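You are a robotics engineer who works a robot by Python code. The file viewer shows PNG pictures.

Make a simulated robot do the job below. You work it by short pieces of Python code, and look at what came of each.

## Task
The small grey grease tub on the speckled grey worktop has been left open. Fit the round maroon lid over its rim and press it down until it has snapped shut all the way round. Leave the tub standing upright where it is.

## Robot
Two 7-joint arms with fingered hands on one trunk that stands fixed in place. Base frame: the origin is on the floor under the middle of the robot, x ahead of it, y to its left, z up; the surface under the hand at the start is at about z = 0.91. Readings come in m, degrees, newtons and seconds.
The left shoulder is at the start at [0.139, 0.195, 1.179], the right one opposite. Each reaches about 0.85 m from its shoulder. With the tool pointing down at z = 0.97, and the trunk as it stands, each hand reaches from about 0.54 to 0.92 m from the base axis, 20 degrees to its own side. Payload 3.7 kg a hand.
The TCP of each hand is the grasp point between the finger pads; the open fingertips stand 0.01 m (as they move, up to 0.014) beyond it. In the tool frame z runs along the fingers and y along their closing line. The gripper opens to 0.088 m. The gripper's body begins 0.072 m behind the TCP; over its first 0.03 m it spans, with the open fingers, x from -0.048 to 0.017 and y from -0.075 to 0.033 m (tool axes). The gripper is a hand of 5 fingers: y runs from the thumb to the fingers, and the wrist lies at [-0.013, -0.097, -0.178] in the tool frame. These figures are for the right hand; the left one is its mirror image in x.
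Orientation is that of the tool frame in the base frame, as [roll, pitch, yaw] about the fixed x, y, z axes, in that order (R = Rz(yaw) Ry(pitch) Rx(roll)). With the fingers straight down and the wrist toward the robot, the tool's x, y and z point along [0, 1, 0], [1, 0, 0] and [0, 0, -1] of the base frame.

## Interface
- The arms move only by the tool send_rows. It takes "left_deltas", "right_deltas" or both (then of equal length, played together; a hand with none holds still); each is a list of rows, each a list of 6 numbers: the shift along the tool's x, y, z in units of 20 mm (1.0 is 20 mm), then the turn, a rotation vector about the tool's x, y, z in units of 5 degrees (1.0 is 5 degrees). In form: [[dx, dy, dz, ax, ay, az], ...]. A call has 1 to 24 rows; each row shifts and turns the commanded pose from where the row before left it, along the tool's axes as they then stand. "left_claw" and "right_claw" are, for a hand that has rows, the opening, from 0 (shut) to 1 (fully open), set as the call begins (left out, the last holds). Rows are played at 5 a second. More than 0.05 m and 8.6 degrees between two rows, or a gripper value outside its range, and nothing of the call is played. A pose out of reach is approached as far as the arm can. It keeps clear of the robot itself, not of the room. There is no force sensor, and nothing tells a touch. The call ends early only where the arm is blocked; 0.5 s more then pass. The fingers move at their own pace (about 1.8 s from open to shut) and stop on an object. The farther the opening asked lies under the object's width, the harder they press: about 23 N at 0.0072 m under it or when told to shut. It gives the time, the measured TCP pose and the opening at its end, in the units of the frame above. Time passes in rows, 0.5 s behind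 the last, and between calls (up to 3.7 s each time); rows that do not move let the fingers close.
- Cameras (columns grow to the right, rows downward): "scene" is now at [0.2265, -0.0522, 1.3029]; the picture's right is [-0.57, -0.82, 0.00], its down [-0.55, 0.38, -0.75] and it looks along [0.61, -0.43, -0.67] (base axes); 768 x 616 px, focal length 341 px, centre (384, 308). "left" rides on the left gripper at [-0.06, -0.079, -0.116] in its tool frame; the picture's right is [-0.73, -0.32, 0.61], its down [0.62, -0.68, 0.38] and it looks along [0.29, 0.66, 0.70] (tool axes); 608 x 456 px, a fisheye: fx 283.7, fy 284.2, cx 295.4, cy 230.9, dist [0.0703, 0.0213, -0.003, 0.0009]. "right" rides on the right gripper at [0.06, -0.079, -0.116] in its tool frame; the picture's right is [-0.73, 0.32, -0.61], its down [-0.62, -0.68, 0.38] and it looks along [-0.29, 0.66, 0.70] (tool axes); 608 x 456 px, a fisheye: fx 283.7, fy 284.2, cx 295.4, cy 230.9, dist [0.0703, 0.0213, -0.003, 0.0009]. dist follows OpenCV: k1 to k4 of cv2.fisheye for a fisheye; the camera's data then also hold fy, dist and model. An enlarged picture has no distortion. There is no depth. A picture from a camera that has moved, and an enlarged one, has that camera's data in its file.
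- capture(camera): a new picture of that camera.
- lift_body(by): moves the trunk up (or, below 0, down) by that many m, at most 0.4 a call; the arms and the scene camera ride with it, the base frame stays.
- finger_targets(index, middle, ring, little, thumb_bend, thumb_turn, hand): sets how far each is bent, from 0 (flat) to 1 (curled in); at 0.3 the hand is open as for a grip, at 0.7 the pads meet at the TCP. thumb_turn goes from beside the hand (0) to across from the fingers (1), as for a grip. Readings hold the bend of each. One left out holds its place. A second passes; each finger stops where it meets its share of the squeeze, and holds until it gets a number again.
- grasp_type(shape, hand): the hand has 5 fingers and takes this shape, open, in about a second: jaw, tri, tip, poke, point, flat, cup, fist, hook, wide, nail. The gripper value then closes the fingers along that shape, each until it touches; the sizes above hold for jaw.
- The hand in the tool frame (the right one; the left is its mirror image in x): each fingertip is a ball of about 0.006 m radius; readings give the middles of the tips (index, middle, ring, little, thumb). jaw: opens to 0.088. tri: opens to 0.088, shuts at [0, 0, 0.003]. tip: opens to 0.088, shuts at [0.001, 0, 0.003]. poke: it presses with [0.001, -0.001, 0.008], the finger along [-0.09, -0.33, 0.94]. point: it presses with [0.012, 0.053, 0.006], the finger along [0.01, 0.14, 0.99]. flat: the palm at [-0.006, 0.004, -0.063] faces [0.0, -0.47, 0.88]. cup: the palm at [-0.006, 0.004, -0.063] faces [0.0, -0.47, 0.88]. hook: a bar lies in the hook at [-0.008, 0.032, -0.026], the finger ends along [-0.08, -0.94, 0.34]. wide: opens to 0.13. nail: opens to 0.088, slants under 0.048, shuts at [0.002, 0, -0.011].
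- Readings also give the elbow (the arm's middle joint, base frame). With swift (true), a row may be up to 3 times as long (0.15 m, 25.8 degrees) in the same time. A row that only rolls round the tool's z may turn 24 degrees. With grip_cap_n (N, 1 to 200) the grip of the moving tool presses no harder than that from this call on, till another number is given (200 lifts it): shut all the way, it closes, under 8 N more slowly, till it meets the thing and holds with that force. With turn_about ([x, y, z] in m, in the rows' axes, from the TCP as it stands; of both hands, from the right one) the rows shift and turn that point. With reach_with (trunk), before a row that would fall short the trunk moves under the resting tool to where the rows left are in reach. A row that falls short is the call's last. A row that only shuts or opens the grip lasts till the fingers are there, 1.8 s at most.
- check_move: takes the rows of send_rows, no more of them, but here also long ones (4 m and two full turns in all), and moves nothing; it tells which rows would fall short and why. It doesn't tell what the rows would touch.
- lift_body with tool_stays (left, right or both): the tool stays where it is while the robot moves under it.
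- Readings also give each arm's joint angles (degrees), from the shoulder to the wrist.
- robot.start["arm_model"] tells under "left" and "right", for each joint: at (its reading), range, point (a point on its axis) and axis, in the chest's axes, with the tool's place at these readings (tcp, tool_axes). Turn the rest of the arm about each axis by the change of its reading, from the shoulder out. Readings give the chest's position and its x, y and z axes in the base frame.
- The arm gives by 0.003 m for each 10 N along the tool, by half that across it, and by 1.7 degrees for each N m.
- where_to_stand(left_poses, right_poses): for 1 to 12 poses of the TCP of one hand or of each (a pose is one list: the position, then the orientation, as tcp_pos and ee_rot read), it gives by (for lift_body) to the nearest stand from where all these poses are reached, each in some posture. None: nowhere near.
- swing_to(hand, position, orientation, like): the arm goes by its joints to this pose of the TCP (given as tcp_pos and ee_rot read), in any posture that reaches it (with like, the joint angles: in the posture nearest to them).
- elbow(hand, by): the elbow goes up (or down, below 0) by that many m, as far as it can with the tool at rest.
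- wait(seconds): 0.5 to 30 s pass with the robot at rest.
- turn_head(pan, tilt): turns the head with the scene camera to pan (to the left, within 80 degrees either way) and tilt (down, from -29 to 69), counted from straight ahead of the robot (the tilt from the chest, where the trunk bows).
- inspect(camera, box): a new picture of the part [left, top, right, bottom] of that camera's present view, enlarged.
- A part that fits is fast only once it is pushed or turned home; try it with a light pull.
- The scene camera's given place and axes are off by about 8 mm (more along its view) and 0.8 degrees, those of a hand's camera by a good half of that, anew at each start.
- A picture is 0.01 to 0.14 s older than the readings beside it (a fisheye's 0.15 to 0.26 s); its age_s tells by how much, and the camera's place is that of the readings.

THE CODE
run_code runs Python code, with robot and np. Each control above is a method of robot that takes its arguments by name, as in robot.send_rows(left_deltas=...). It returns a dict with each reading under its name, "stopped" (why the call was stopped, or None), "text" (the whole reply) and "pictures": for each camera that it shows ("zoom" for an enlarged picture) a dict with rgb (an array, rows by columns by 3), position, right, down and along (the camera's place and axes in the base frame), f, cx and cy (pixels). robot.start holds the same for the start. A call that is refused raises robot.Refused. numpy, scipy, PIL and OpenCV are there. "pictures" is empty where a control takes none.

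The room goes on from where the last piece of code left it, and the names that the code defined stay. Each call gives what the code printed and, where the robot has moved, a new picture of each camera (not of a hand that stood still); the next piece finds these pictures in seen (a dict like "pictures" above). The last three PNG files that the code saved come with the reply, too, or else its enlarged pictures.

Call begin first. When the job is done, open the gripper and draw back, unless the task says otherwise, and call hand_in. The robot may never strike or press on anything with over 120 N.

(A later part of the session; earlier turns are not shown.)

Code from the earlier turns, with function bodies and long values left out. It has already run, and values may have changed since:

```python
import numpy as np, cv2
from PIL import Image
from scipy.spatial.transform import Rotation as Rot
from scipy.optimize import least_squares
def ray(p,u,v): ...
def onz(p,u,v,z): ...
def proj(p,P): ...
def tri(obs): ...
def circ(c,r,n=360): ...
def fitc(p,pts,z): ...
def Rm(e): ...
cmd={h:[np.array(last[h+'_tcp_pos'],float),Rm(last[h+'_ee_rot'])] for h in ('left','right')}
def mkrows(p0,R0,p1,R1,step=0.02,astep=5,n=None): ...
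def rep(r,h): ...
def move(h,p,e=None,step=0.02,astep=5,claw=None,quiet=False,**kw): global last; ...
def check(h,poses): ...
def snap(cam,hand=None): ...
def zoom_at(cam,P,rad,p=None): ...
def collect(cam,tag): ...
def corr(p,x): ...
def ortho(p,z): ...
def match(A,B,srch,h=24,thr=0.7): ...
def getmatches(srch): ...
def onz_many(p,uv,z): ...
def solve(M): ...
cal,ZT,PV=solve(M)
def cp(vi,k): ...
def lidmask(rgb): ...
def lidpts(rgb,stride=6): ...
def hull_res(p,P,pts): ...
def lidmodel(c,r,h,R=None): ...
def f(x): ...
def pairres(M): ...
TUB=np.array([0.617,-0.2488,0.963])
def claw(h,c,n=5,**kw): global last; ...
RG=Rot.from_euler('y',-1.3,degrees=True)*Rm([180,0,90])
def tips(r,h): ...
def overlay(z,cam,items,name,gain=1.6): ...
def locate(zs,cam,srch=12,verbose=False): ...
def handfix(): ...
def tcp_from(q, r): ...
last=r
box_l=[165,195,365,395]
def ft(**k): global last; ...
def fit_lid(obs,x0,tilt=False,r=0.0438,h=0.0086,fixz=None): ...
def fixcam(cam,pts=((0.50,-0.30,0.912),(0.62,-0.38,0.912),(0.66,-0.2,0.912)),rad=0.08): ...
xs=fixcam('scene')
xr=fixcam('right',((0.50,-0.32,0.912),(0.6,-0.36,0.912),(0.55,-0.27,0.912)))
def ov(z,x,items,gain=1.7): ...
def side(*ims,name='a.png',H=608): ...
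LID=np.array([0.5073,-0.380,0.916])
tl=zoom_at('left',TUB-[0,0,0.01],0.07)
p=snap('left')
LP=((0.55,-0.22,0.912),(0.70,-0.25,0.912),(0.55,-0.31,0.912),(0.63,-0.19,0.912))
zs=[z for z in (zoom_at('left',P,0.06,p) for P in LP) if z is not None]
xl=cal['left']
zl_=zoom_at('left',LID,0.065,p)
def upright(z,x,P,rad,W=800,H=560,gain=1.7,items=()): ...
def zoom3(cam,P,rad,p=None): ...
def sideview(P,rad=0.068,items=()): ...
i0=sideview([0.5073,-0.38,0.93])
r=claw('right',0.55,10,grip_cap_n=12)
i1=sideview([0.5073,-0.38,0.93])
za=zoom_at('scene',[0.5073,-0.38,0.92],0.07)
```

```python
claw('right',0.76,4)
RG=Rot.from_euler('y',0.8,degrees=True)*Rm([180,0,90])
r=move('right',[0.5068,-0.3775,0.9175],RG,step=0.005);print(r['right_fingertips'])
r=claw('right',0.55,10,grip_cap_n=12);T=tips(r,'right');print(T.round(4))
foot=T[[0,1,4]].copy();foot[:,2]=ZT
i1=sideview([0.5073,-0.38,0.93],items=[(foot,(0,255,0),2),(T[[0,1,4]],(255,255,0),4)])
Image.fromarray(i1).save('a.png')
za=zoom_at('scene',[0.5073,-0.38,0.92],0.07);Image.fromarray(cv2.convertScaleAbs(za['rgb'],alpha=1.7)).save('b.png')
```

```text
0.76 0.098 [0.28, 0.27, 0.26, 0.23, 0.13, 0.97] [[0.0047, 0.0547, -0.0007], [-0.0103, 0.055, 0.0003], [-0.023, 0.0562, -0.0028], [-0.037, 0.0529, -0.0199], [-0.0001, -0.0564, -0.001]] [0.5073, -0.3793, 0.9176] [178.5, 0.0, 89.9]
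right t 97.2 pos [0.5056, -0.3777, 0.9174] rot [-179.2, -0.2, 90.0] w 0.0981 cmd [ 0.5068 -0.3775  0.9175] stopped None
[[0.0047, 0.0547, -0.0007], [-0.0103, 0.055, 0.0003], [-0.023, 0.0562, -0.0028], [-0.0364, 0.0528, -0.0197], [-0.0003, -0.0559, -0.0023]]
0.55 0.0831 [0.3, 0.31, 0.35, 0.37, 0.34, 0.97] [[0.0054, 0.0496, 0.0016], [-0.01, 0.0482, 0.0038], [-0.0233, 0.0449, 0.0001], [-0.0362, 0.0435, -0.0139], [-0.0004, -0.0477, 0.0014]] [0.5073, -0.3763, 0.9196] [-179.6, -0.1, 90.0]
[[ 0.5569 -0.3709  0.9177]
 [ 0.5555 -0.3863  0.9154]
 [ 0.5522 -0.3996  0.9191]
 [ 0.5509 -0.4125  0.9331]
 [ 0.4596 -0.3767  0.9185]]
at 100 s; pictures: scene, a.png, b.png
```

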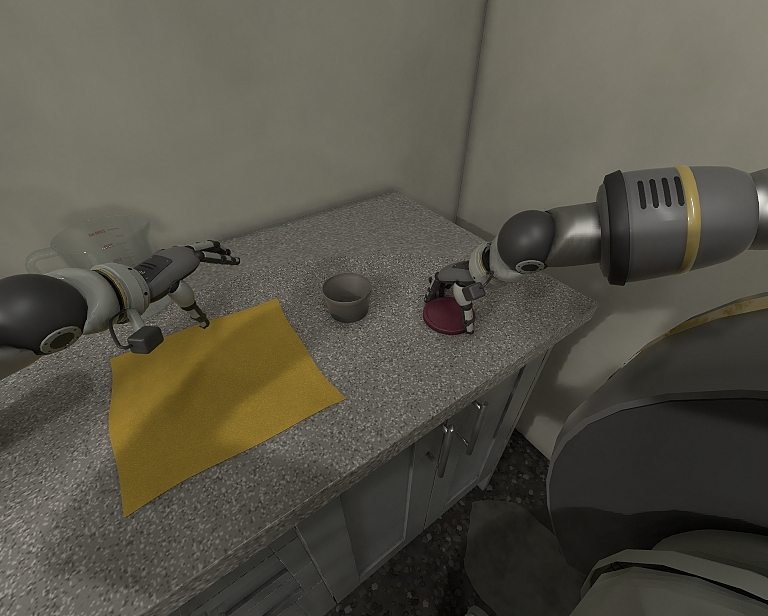

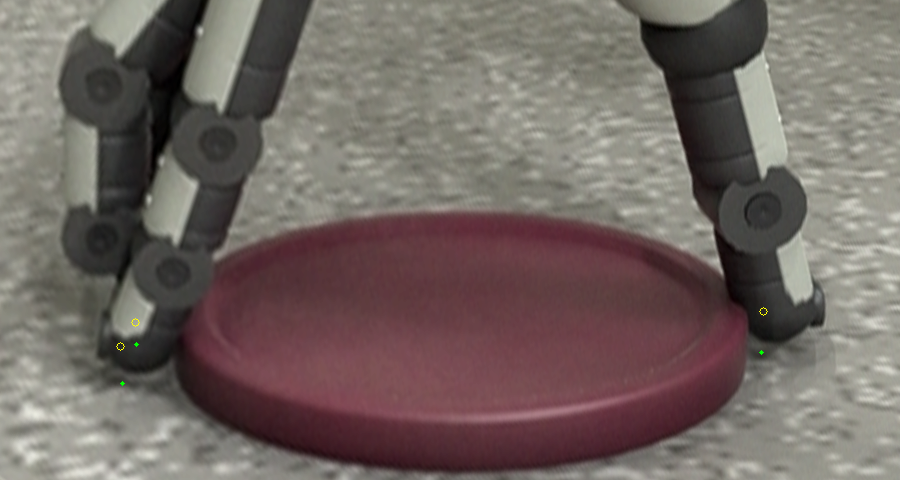

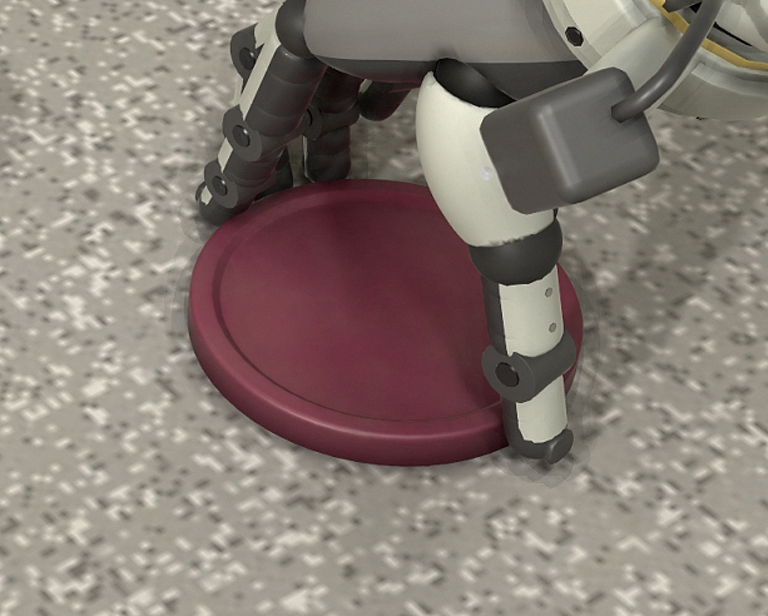

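```python
def lidstate(tag,guess=None,show=None):
    P=cmd['right'][0]+[-0.001,-0.003,-0.003] if guess is None else np.array(guess)
    zl_=zoom3('left',P,0.062);zs_=zoom_at('scene',P,0.065);zr_=robot.inspect(camera='right',box=box_l)['pictures']['zoom']
    return zl_,zs_,zr_
def edgepos(z):
    m=lidmask(z['rgb']);ys,xs_=np.nonzero(m);return xs_.min(),ys.min(),len(xs_),round(xs_.mean(),1),round(ys.mean(),1)
def rz(): return robot.inspect(camera='right',box=box_l)['pictures']['zoom']
print(edgepos(rz()))
r=move('right',[0.5068,-0.3775,0.9235],step=0.002);print(edgepos(rz()),r['right_bend'],r['right_fingertips'])
frames=[sideview([0.5073,-0.38,0.93])]
for i in range(4):
    r=robot.wait(seconds=2);print(r['time'],r['right_grip_width'],edgepos(rz()),r['right_bend'],r['right_fingertips'])
frames.append(sideview([0.5073,-0.38,0.93]))
Image.fromarray(np.vstack(frames)).save('a.png')
```

```text
(np.int64(156), np.int64(65), 103664, np.float64(320.3), np.float64(254.6))
right t 100.8 pos [0.5051, -0.3787, 0.9243] rot [-179.2, -0.1, 90.0] w 0.0822 cmd [ 0.5068 -0.3775  0.9235] stopped None
(np.int64(152), np.int64(69), 103640, np.float64(317.7), np.float64(256.7)) [0.3, 0.31, 0.35, 0.37, 0.34, 0.97] [[0.0051, 0.0485, 0.0037], [-0.01, 0.0482, 0.0038], [-0.0233, 0.0449, 0.0001], [-0.0362, 0.0435, -0.0139], [-0.0004, -0.0477, 0.0014]]
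102.8 0.0819 (np.int64(152), np.int64(73), 103613, np.float64(318.4), np.float64(259.6)) [0.31, 0.31, 0.36, 0.37, 0.34, 0.98] [[0.0047, 0.0477, 0.0034], [-0.01, 0.0482, 0.0038], [-0.0233, 0.0449, 0.0001], [-0.0362, 0.0435, -0.0139], [-0.0004, -0.0477, 0.0014]]
104.8 0.0815 (np.int64(152), np.int64(73), 103889, np.float64(318.6), np.float64(259.3)) [0.31, 0.31, 0.36, 0.37, 0.34, 0.97] [[0.0047, 0.0477, 0.0034], [-0.01, 0.0482, 0.0038], [-0.0233, 0.0449, 0.0001], [-0.0362, 0.0435, -0.0139], [-0.0004, -0.0477, 0.0014]]
106.8 0.0814 (np.int64(152), np.int64(72), 103744, np.float64(318.1), np.float64(259.5)) [0.31, 0.31, 0.36, 0.37, 0.34, 0.97] [[0.0047, 0.0477, 0.0034], [-0.01, 0.0482, 0.0038], [-0.023, 0.0444, 0.0011], [-0.0362, 0.0435, -0.0139], [-0.0004, -0.0477, 0.0014]]
108.8 0.0814 (np.int64(151), np.int64(72), 103859, np.float64(318.3), np.float64(259.4)) [0.31, 0.31, 0.36, 0.37, 0.34, 0.97] [[0.0047, 0.0477, 0.0034], [-0.01, 0.0482, 0.0038], [-0.023, 0.0444, 0.0011], [-0.0362, 0.0435, -0.0139], [-0.0004, -0.0477, 0.0014]]
at 109 s; pictures: scene, right, a.png
```

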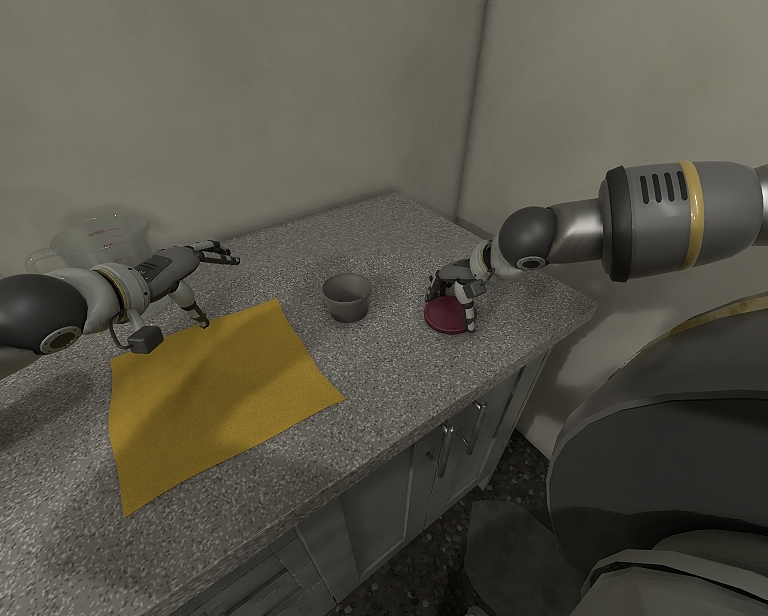

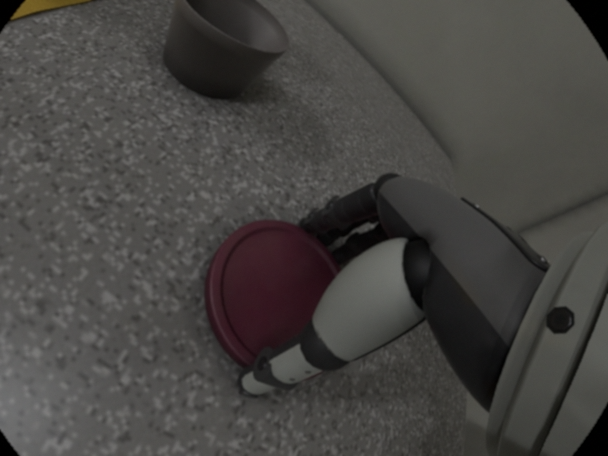

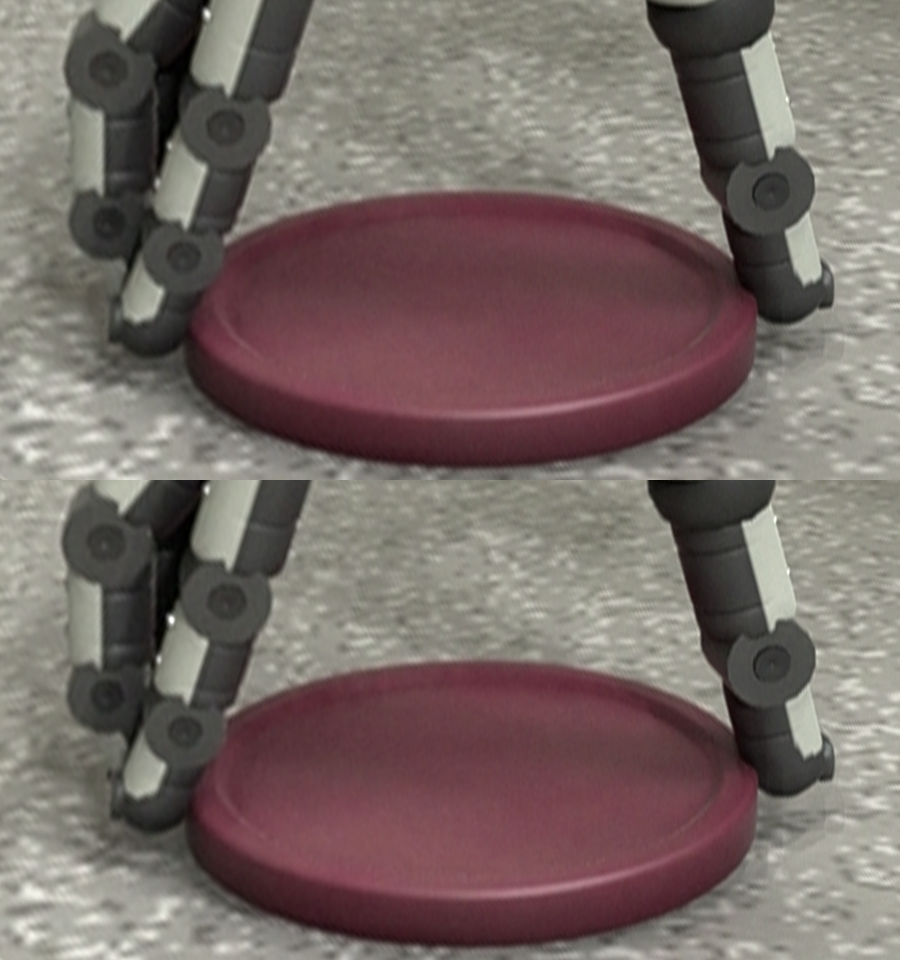

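```python
def measure(guess=None,rpts=None,pic=True,extra=(),use=('left','scene','right')):
    global xs,xr
    P=cmd['right'][0]+[-0.002,-0.003,-0.003] if guess is None else np.array(guess,float)
    zl_,zs_,zr_=lidstate('',P)
    xs=fixcam('scene',((0.47,-0.27,0.912),(0.66,-0.40,0.912),(0.68,-0.2,0.912)))
    p=snap('left');xl=locate([z for z in (zoom_at('left',Q,0.06,p) for Q in LP) if z is not None],'left',verbose=True)
    q,xr=handfix()
    D={'left':(corr(zl_,xl),lidpts(zl_['rgb'])),'scene':(corr(zs_,xs),lidpts(zs_['rgb'])),'right':(corr(zr_,xr),lidpts(zr_['rgb']))}
    c,R=fit_lid([D[k] for k in use],P-[0,0,0.004],tilt=True)
    it=[(R.apply(circ([0,0,0],0.0438,72))+c,(0,255,0),1),(R.apply(circ([0,0,0.0086],0.0423,72))+c,(0,255,255),1)]+list(extra)
    if pic:
        a=upright(zl_,xl,P,0.062,W=900,H=480,items=it)
        Image.fromarray(a).save('a.png');side(ov(zs_,xs,it),ov(zr_,xr,it,2.2),name='b.png')
    return c,R
c,R=measure()
```

```text
n 176 res 0.019772362913950126 d [ 0.2 -0.   0.1] [ 0.   -0.03  0.  ]
n 188 res 0.03921601563866561 d [-0.2 -0.2 -0.1] [0.01 0.01 0.01]
n 94 res 0.01608442022810186 d [ 1.8 -0.  -0.1] [-0.13 -0.07  0.06]
lid [ 0.5041 -0.381   0.9143] tilt about x,y [-2.5  1. ] res 0.19 285
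at 109 s; pictures: a.png, b.png
```

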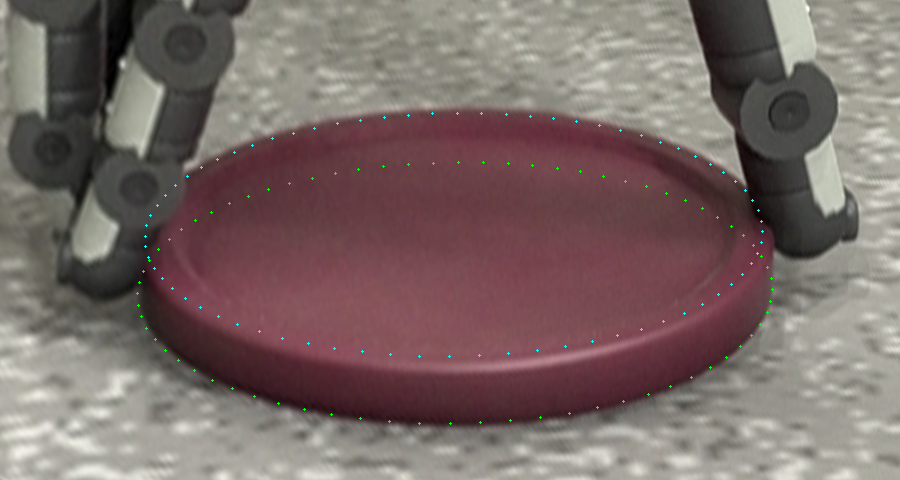

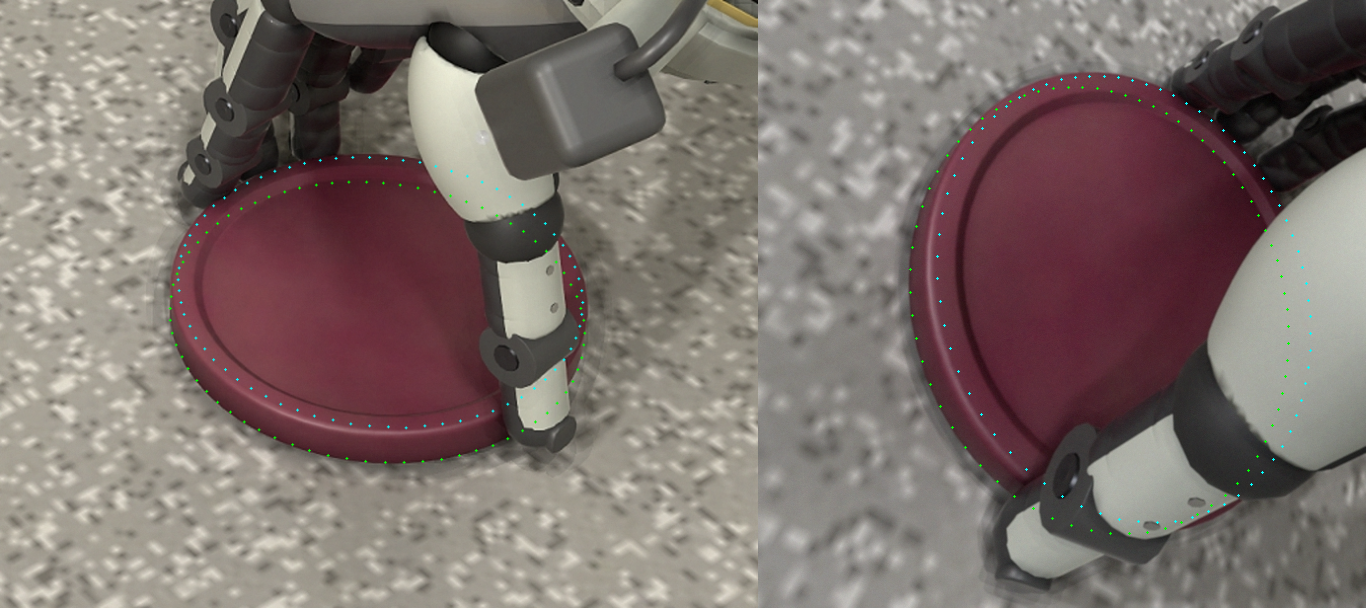

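```python
r=move('right',[0.5068,-0.3775,0.9285],step=0.002);print(edgepos(rz()),r['right_bend'],r['right_fingertips'])
r=robot.wait(seconds=2);print(r['time'],r['right_grip_width'],edgepos(rz()))
c,R=measure()
```

```text
right t 109.7 pos [0.506, -0.377, 0.9278] rot [-179.2, -0.1, 90.0] w 0.0814 cmd [ 0.5068 -0.3775  0.9285] stopped None
(np.int64(151), np.int64(73), 103589, np.float64(318.2), np.float64(259.7)) [0.31, 0.31, 0.36, 0.37, 0.34, 0.97] [[0.0047, 0.0477, 0.0034], [-0.01, 0.0482, 0.0038], [-0.023, 0.0444, 0.0011], [-0.0362, 0.0435, -0.0139], [-0.0004, -0.0477, 0.0014]]
111.7 0.0814 (np.int64(151), np.int64(73), 103608, np.float64(318.2), np.float64(259.7))
n 175 res 0.02041745680089746 d [ 0.2 -0.   0.1] [ 0.   -0.03  0.  ]
n 185 res 0.03695447608406677 d [-0.1 -0.2 -0.1] [0.01 0.01 0.01]
n 99 res 0.020966494228391586 d [1.3 0.6 0.3] [ 0.1  -0.08  0.19]
lid [ 0.5049 -0.3805  0.919 ] tilt about x,y [-3.3  1.2] res 0.18 293
at 112 s; pictures: scene, right, a.png, b.png
```

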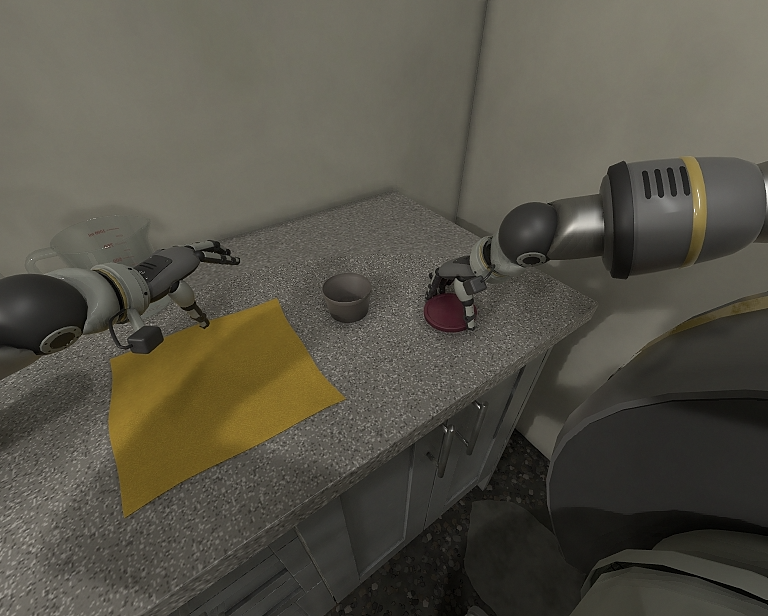

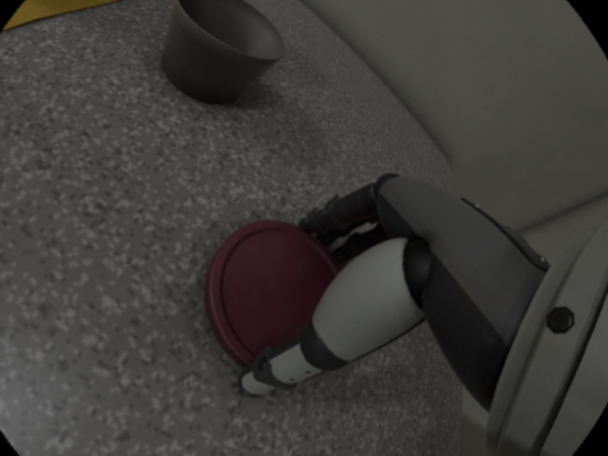

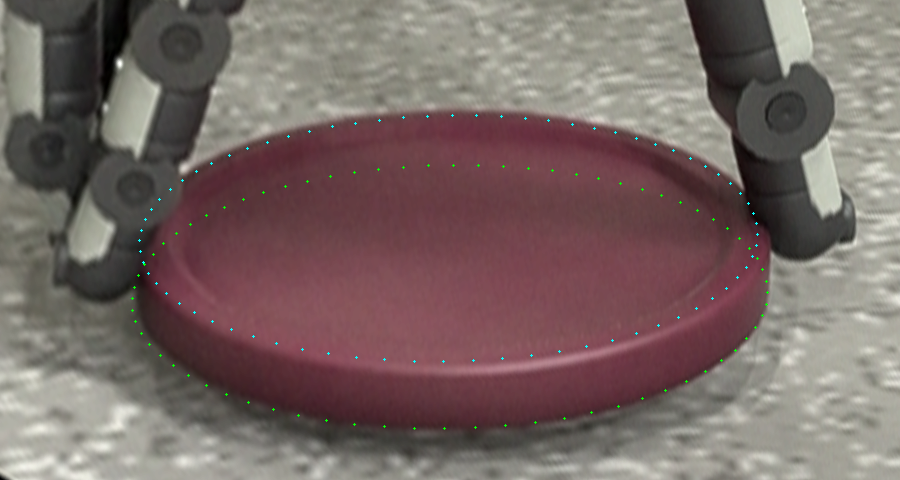

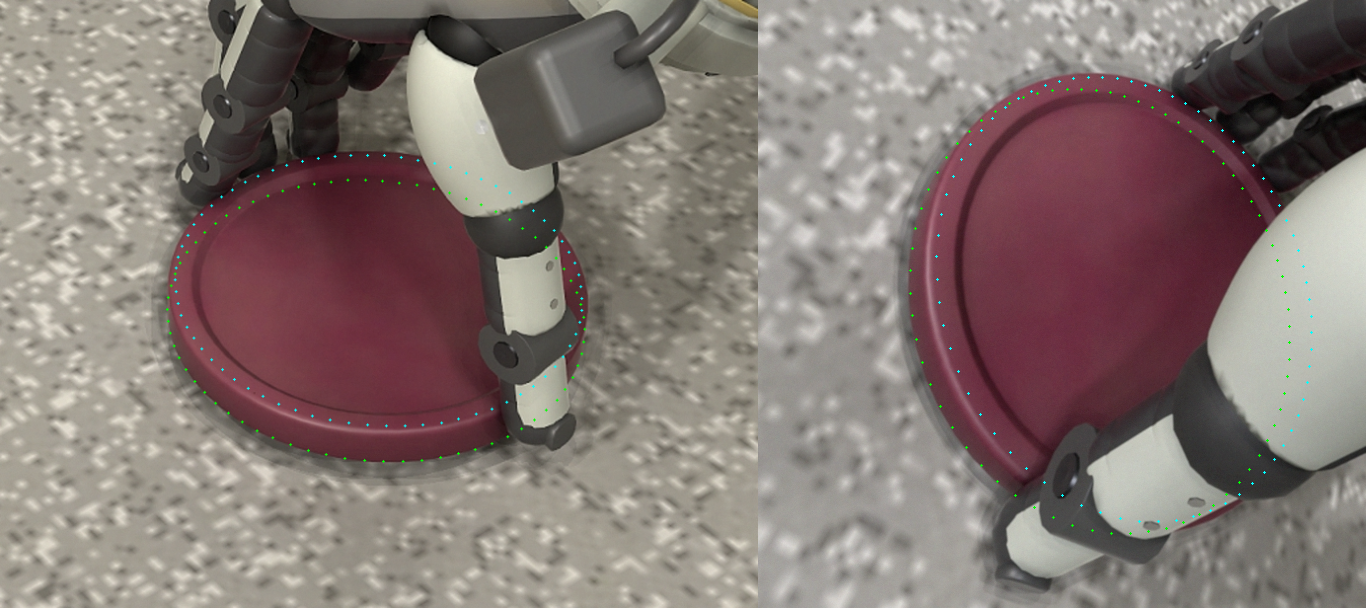

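```python
RG1=Rot.from_rotvec(np.radians([3.7,-1.2,0]))*RG
r=move('right',[0.5068,-0.3775,0.931],RG1,astep=1.5);e0=edgepos(rz());print(e0)
for p in ([0.535,-0.374,0.931],[0.575,-0.37,0.931],[0.619,-0.365,0.931]):
    r=move('right',p,step=0.008);e=edgepos(rz());print(e,r['right_elbow'],r['right_bend'])
    if abs(e[3]-e0[3])>4 or abs(e[4]-e0[4])>4: print('shift!');break
```

```text
right t 112.6 pos [0.5074, -0.3776, 0.9292] rot [179.7, -3.7, 90.0] w 0.0814 cmd [ 0.5068 -0.3775  0.931 ] stopped None
(np.int64(151), np.int64(74), 103668, np.float64(318.0), np.float64(259.8))
right t 113.8 pos [0.5344, -0.3744, 0.9314] rot [179.8, -3.7, 90.0] w 0.0813 cmd [ 0.535 -0.374  0.931] stopped None
(np.int64(150), np.int64(75), 103588, np.float64(317.7), np.float64(260.5)) [0.1655, -0.5322, 1.1757] [0.31, 0.31, 0.36, 0.37, 0.34, 0.97]
right t 115.5 pos [0.5749, -0.3709, 0.9302] rot [179.7, -3.7, 90.0] w 0.0813 cmd [ 0.575 -0.37   0.931] stopped None
(np.int64(150), np.int64(76), 103486, np.float64(317.5), np.float64(261.0)) [0.1941, -0.5145, 1.1041] [0.31, 0.31, 0.36, 0.37, 0.34, 0.97]
right t 117.1 pos [0.6182, -0.3642, 0.9312] rot [179.8, -3.7, 90.0] w 0.0815 cmd [ 0.619 -0.365  0.931] stopped None
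(np.int64(149), np.int64(77), 103205, np.float64(317.7), np.float64(261.6)) [0.2348, -0.4904, 1.0632] [0.31, 0.31, 0.36, 0.37, 0.34, 0.97]
at 117 s; pictures: scene, right, 276_zoom.png, 278_zoom.png, 280_zoom.png
```

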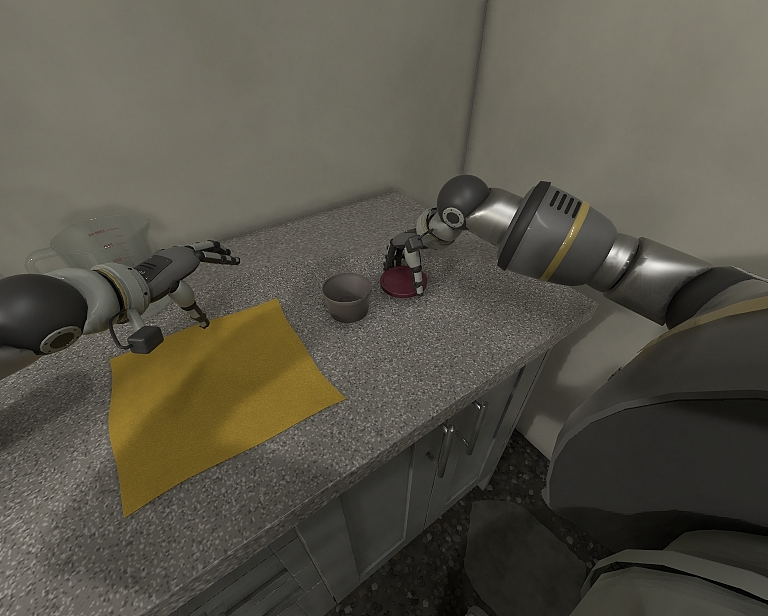

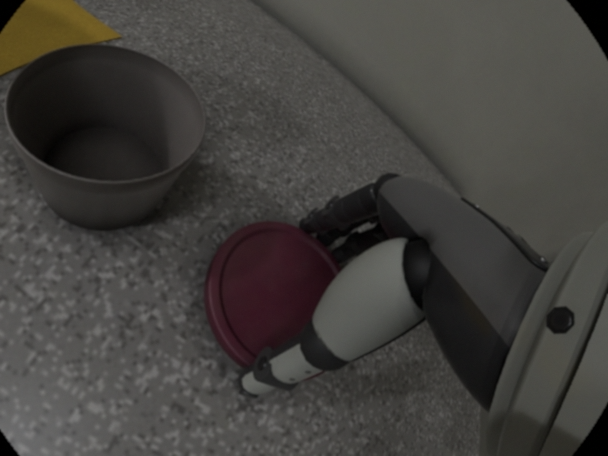

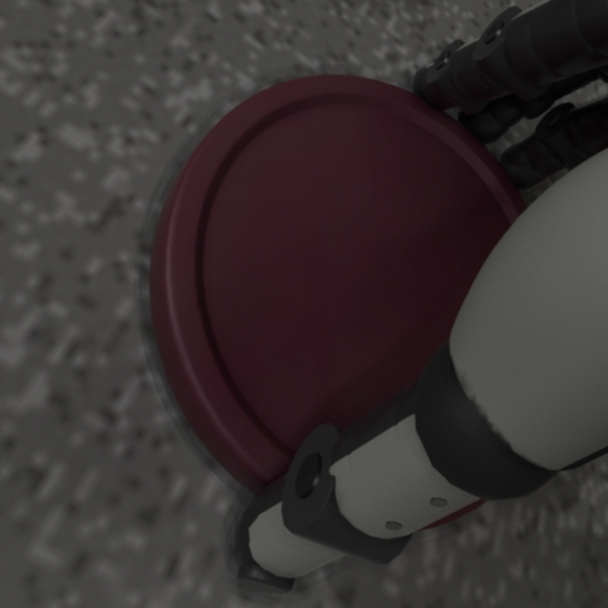

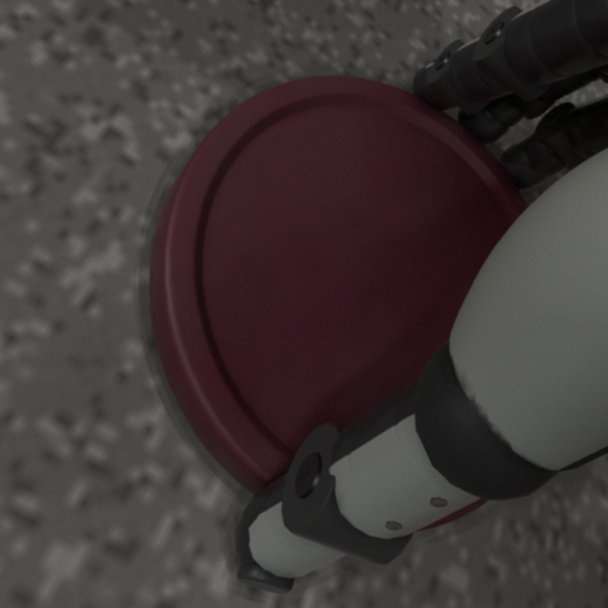

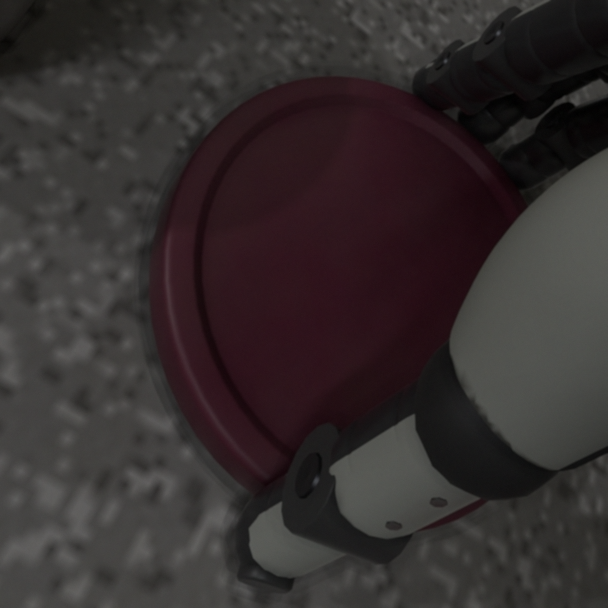

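```python
def handfix():
    zs=[robot.inspect(camera='right',box=b)['pictures']['zoom'] for b in ([20,200,220,400],[120,40,340,220])]
    x=locate(zs,'right',verbose=True);q=corr(zs[0],x)
    return q,x
def fit_lid(obs,x0,tilt=True,r=0.0438,h=0.0086):
    x0=np.array(x0,float);sc=np.array([.001]*3+[.02]*2)
    def un(y):
        x=y*sc;return x0+x[:3],Rot.from_rotvec([x[3],x[4],0])
    def f(y):
        c,R=un(y)
        return np.concatenate([hull_res(p,lidmodel(c,r,h,R),q)*np.linalg.norm(x0-p['position'])/p['f']*1000 for p,q in obs]+[y*0.01])
    def jac(y): return np.stack([(f(y+0.02*e)-f(y-0.02*e))/0.04 for e in np.eye(5)],1)
    s=least_squares(f,np.zeros(5),jac=jac,loss='soft_l1',f_scale=0.4)
    s=least_squares(f,s.x,jac=jac,loss='cauchy',f_scale=0.3)
    c,R=un(s.x);print('lid',c.round(4),'tilt about x,y',np.degrees(s.x[3:]*.02).round(1),'res',np.median(np.abs(s.fun)).round(2),len(s.fun));return c,R
c,R=measure(use=('scene','right'))
T=tips(last,'right');print((R.inv().apply(T-c)*1000).round(1))
```

```text
n 137 res 0.031391252389656454 d [ 0.1 -0.1  0.2] [-0.   -0.02 -0.  ]
n 199 res 0.04110432889255222 d [-0.1  0.1  0.1] [-0.    0.01 -0.  ]
n 72 res 0.018946282496962175 d [ 0.5  0.7 -1.5] [ 0.03 -0.07 -0.01]
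lid [ 0.6159 -0.3663  0.9214] tilt about x,y [-2.2  0.2] res 0.11 219
[[ 50.    6.7   7.3]
 [ 50.5  -7.9   5.4]
 [ 46.  -21.1   7.8]
 [ 45.7 -35.8  20.3]
 [-45.4   1.5   8.1]]
at 117 s; pictures: a.png, b.png
```

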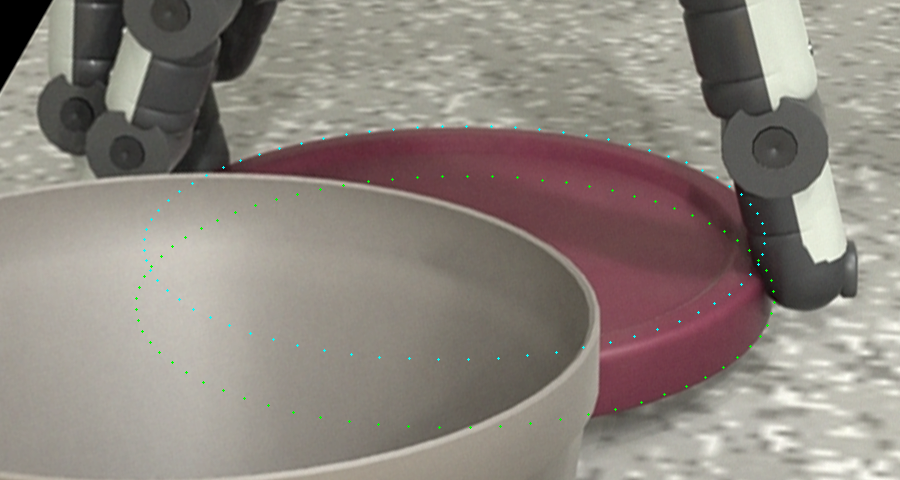

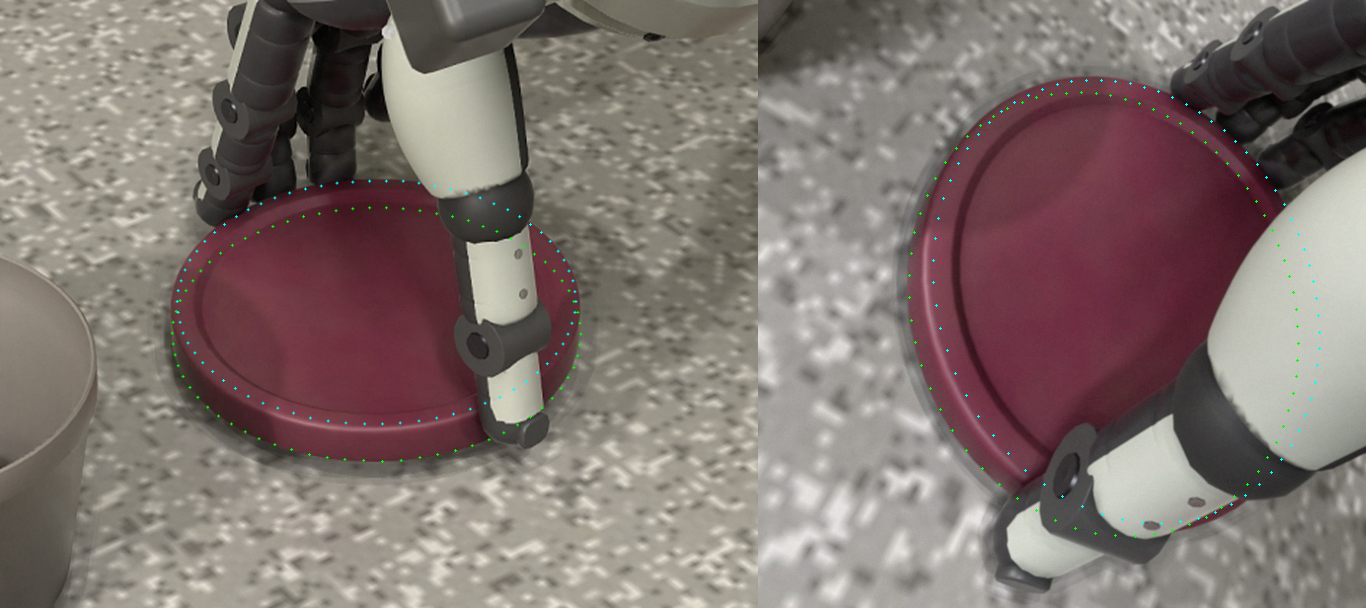

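```python
def path(h,wps,step=0.01,astep=2,**kw):
    global last
    p0,R0=cmd[h];rows=[]
    for p,R1 in wps:
        p=np.array(p,float);R1=R0 if R1 is None else R1
        rows+=mkrows(p0,R0,p,R1,step,astep);p0,R0=p,R1
    assert len(rows)<=24,len(rows)
    last=robot.send_rows(**{h+'_deltas':rows},**kw)
    if last['stopped']: print('STOPPED',last['text']);cmd[h]=[np.array(last[h+'_tcp_pos'],float),Rm(last[h+'_ee_rot'])]
    else: cmd[h]=[p0,R0]
    rep(last,h);return last
RG2=Rot.from_rotvec(np.radians([3.0,-0.2,0]))*RG1
r=path('right',[([0.619,-0.362,0.971],RG2),([0.6195,-0.345,0.981],None),([0.620,-0.248,0.981],None)])
print(edgepos(rz()),r['right_elbow'],r['right_bend'])
RIM=[(circ(TUB,0.0403,72),(255,255,0),1)]
c,R=measure(extra=RIM);print('offset',((c-TUB)*1000).round(1))
```

```text
right t 121.0 pos [0.6196, -0.2497, 0.9806] rot [179.5, -6.9, 90.1] w 0.0815 cmd [ 0.62  -0.248  0.981] stopped None
(np.int64(148), np.int64(79), 103004, np.float64(316.4), np.float64(263.2)) [0.293, -0.454, 1.0419] [0.31, 0.31, 0.35, 0.37, 0.34, 0.97]
n 158 res 0.02061665067361329 d [ 0.2  0.  -0. ] [ 0.01 -0.02  0.01]
n 209 res 0.0403875286580091 d [-0.  -0.2 -0.2] [ 0.01 -0.    0.01]
n 53 res 0.03524745623455228 d [ 0.3  2.3 -1.8] [ 0.09  0.01 -0.04]
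lid [ 0.6159 -0.2519  0.9711] tilt about x,y [ 0.1 -0.2] res 0.19 294
offset [-1.1 -3.1  8.1]
at 121 s; pictures: scene, right, a.png, b.png
```

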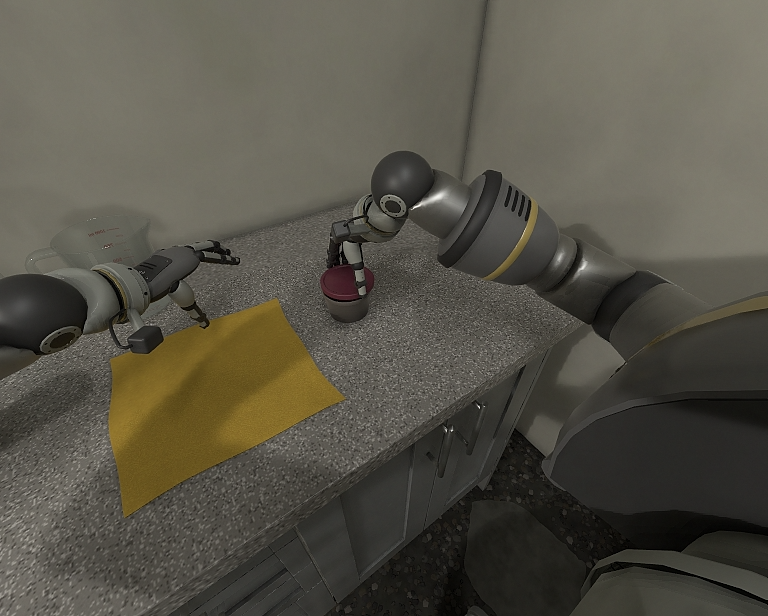

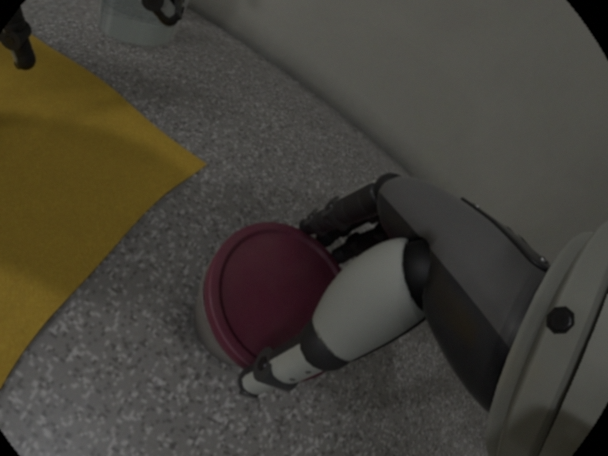

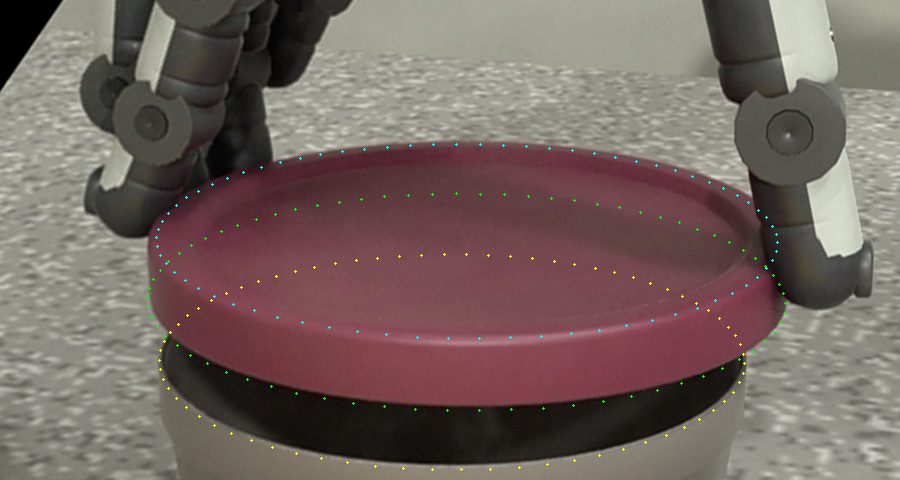

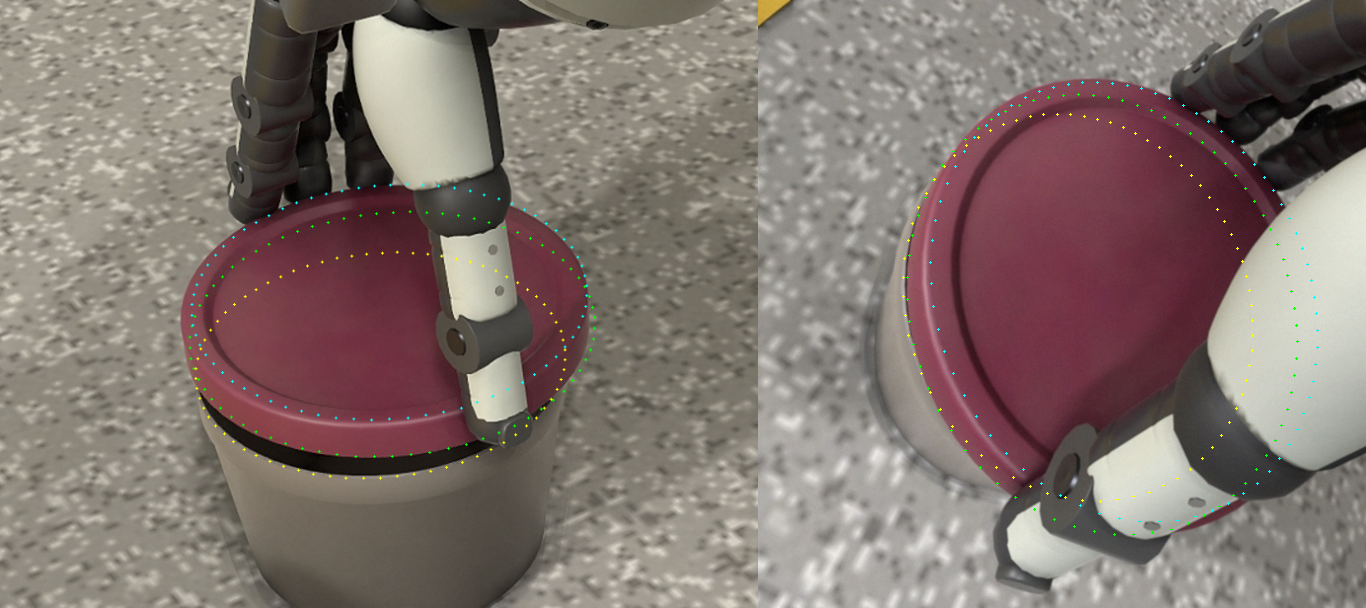

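```python
def two(P=None,name='a.png',items=(),rad=0.058):
    P=TUB+[0,0,-0.004] if P is None else P
    p=snap('left');xl=locate([z for z in (zoom_at('left',Q,0.06,p) for Q in LP) if z is not None],'left')
    zl_=zoom3('left',P,0.06,p)
    xs=locate([zoom_at('scene',Q,0.08) for Q in ((0.47,-0.27,0.912),(0.66,-0.40,0.912),(0.68,-0.2,0.912))],'scene')
    zs_=zoom_at('scene',P,0.075)
    obs=[(corr(zl_,xl),lidpts(zl_['rgb'],4)),(corr(zs_,xs),lidpts(zs_['rgb'],4))]
    c,R=fit_lid(obs,TUB+[0,0,0.002]);print('offset mm',((c-TUB)*1000).round(1))
    it=[(R.apply(circ([0,0,0],0.0438,48))+c,(0,255,0),1),(circ(TUB,0.0403,48),(255,255,0),1),(circ([TUB[0],TUB[1],ZT],0.0342,48),(255,255,0),1)]+list(items)
    A=upright(zl_,xl,P-[0,0,0.012],rad,W=760,H=760,items=it);B=upright(zs_,xs,P-[0,0,0.012],rad,W=760,H=760,items=it)
    Image.fromarray(np.hstack([A,B])).save(name)
    return c,R,(zl_,xl),(zs_,xs)
c,R,VL,VS=two()
```

```text
lid [ 0.6148 -0.2502  0.9718] tilt about x,y [0.2 0.1] res 0.14 272
offset mm [-2.2 -1.4  8.8]
at 121 s; pictures: a.png
```

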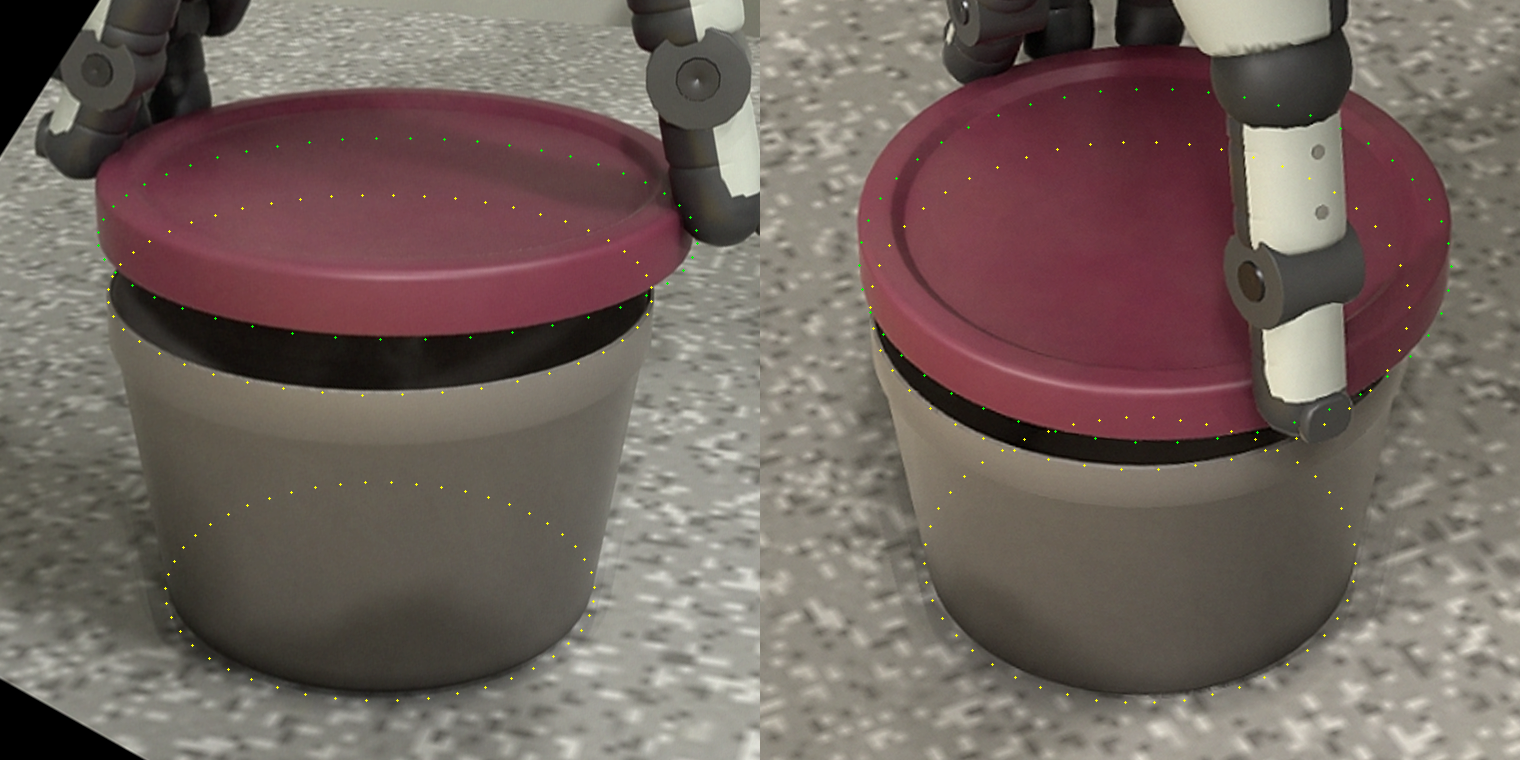

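```python
r=move('right',cmd['right'][0]+[0.0018,0.0014,-0.0062],step=0.004);print(edgepos(rz()))
c,R,VL,VS=two()
```

```text
right t 121.8 pos [0.6219, -0.2475, 0.9761] rot [179.5, -6.9, 90.1] w 0.0815 cmd [ 0.6218 -0.2466  0.9748] stopped None
(np.int64(149), np.int64(79), 102866, np.float64(316.7), np.float64(263.2))
lid [ 0.6179 -0.2504  0.9642] tilt about x,y [0.2 0.1] res 0.12 274
offset mm [ 0.9 -1.6  1.2]
at 122 s; pictures: scene, right, a.png
```

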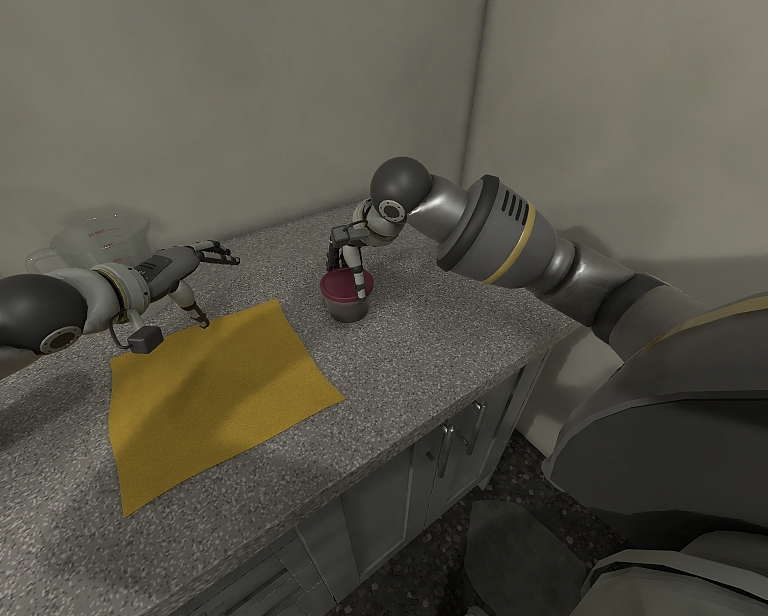

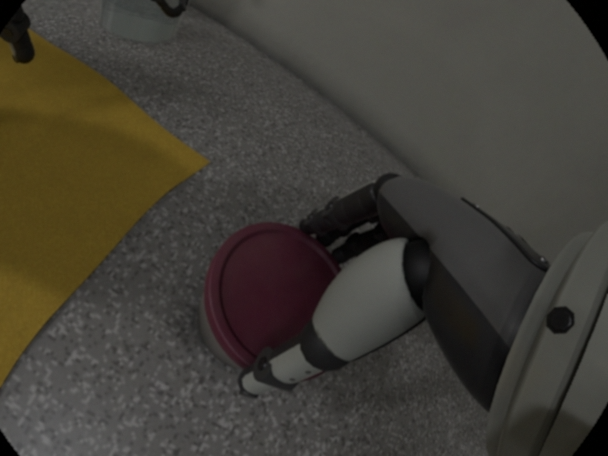

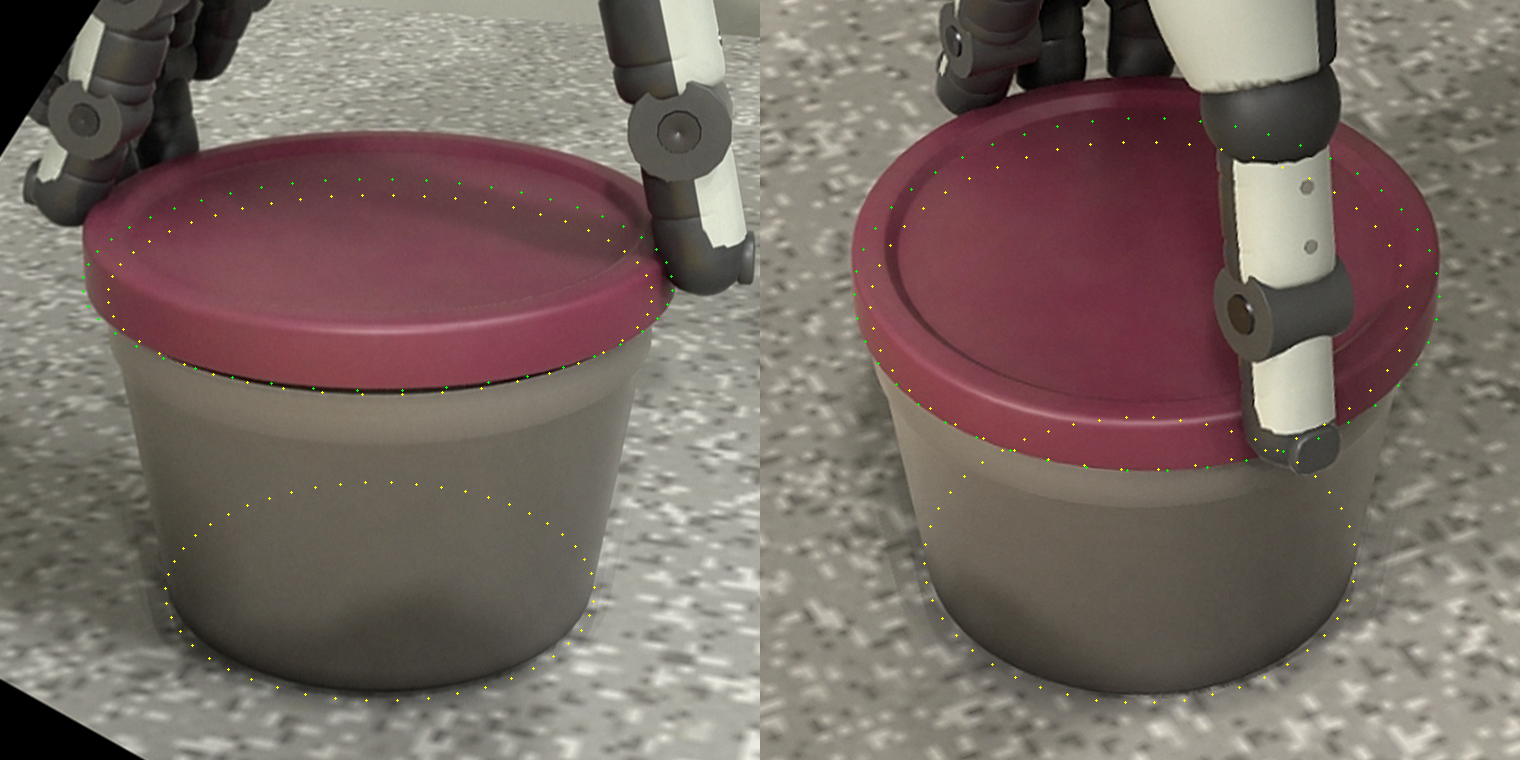

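```python
r=move('right',cmd['right'][0]+[-0.0004,0.0012,0.0],step=0.004)
c,R,VL,VS=two()
```

```text
right t 122.3 pos [0.6224, -0.2455, 0.9752] rot [179.5, -6.9, 90.1] w 0.0815 cmd [ 0.6214 -0.2454  0.9748] stopped None
lid [ 0.6161 -0.2482  0.965 ] tilt about x,y [0.6 0.1] res 0.15 279
offset mm [-0.9  0.6  2. ]
at 122 s; pictures: scene, a.png
```

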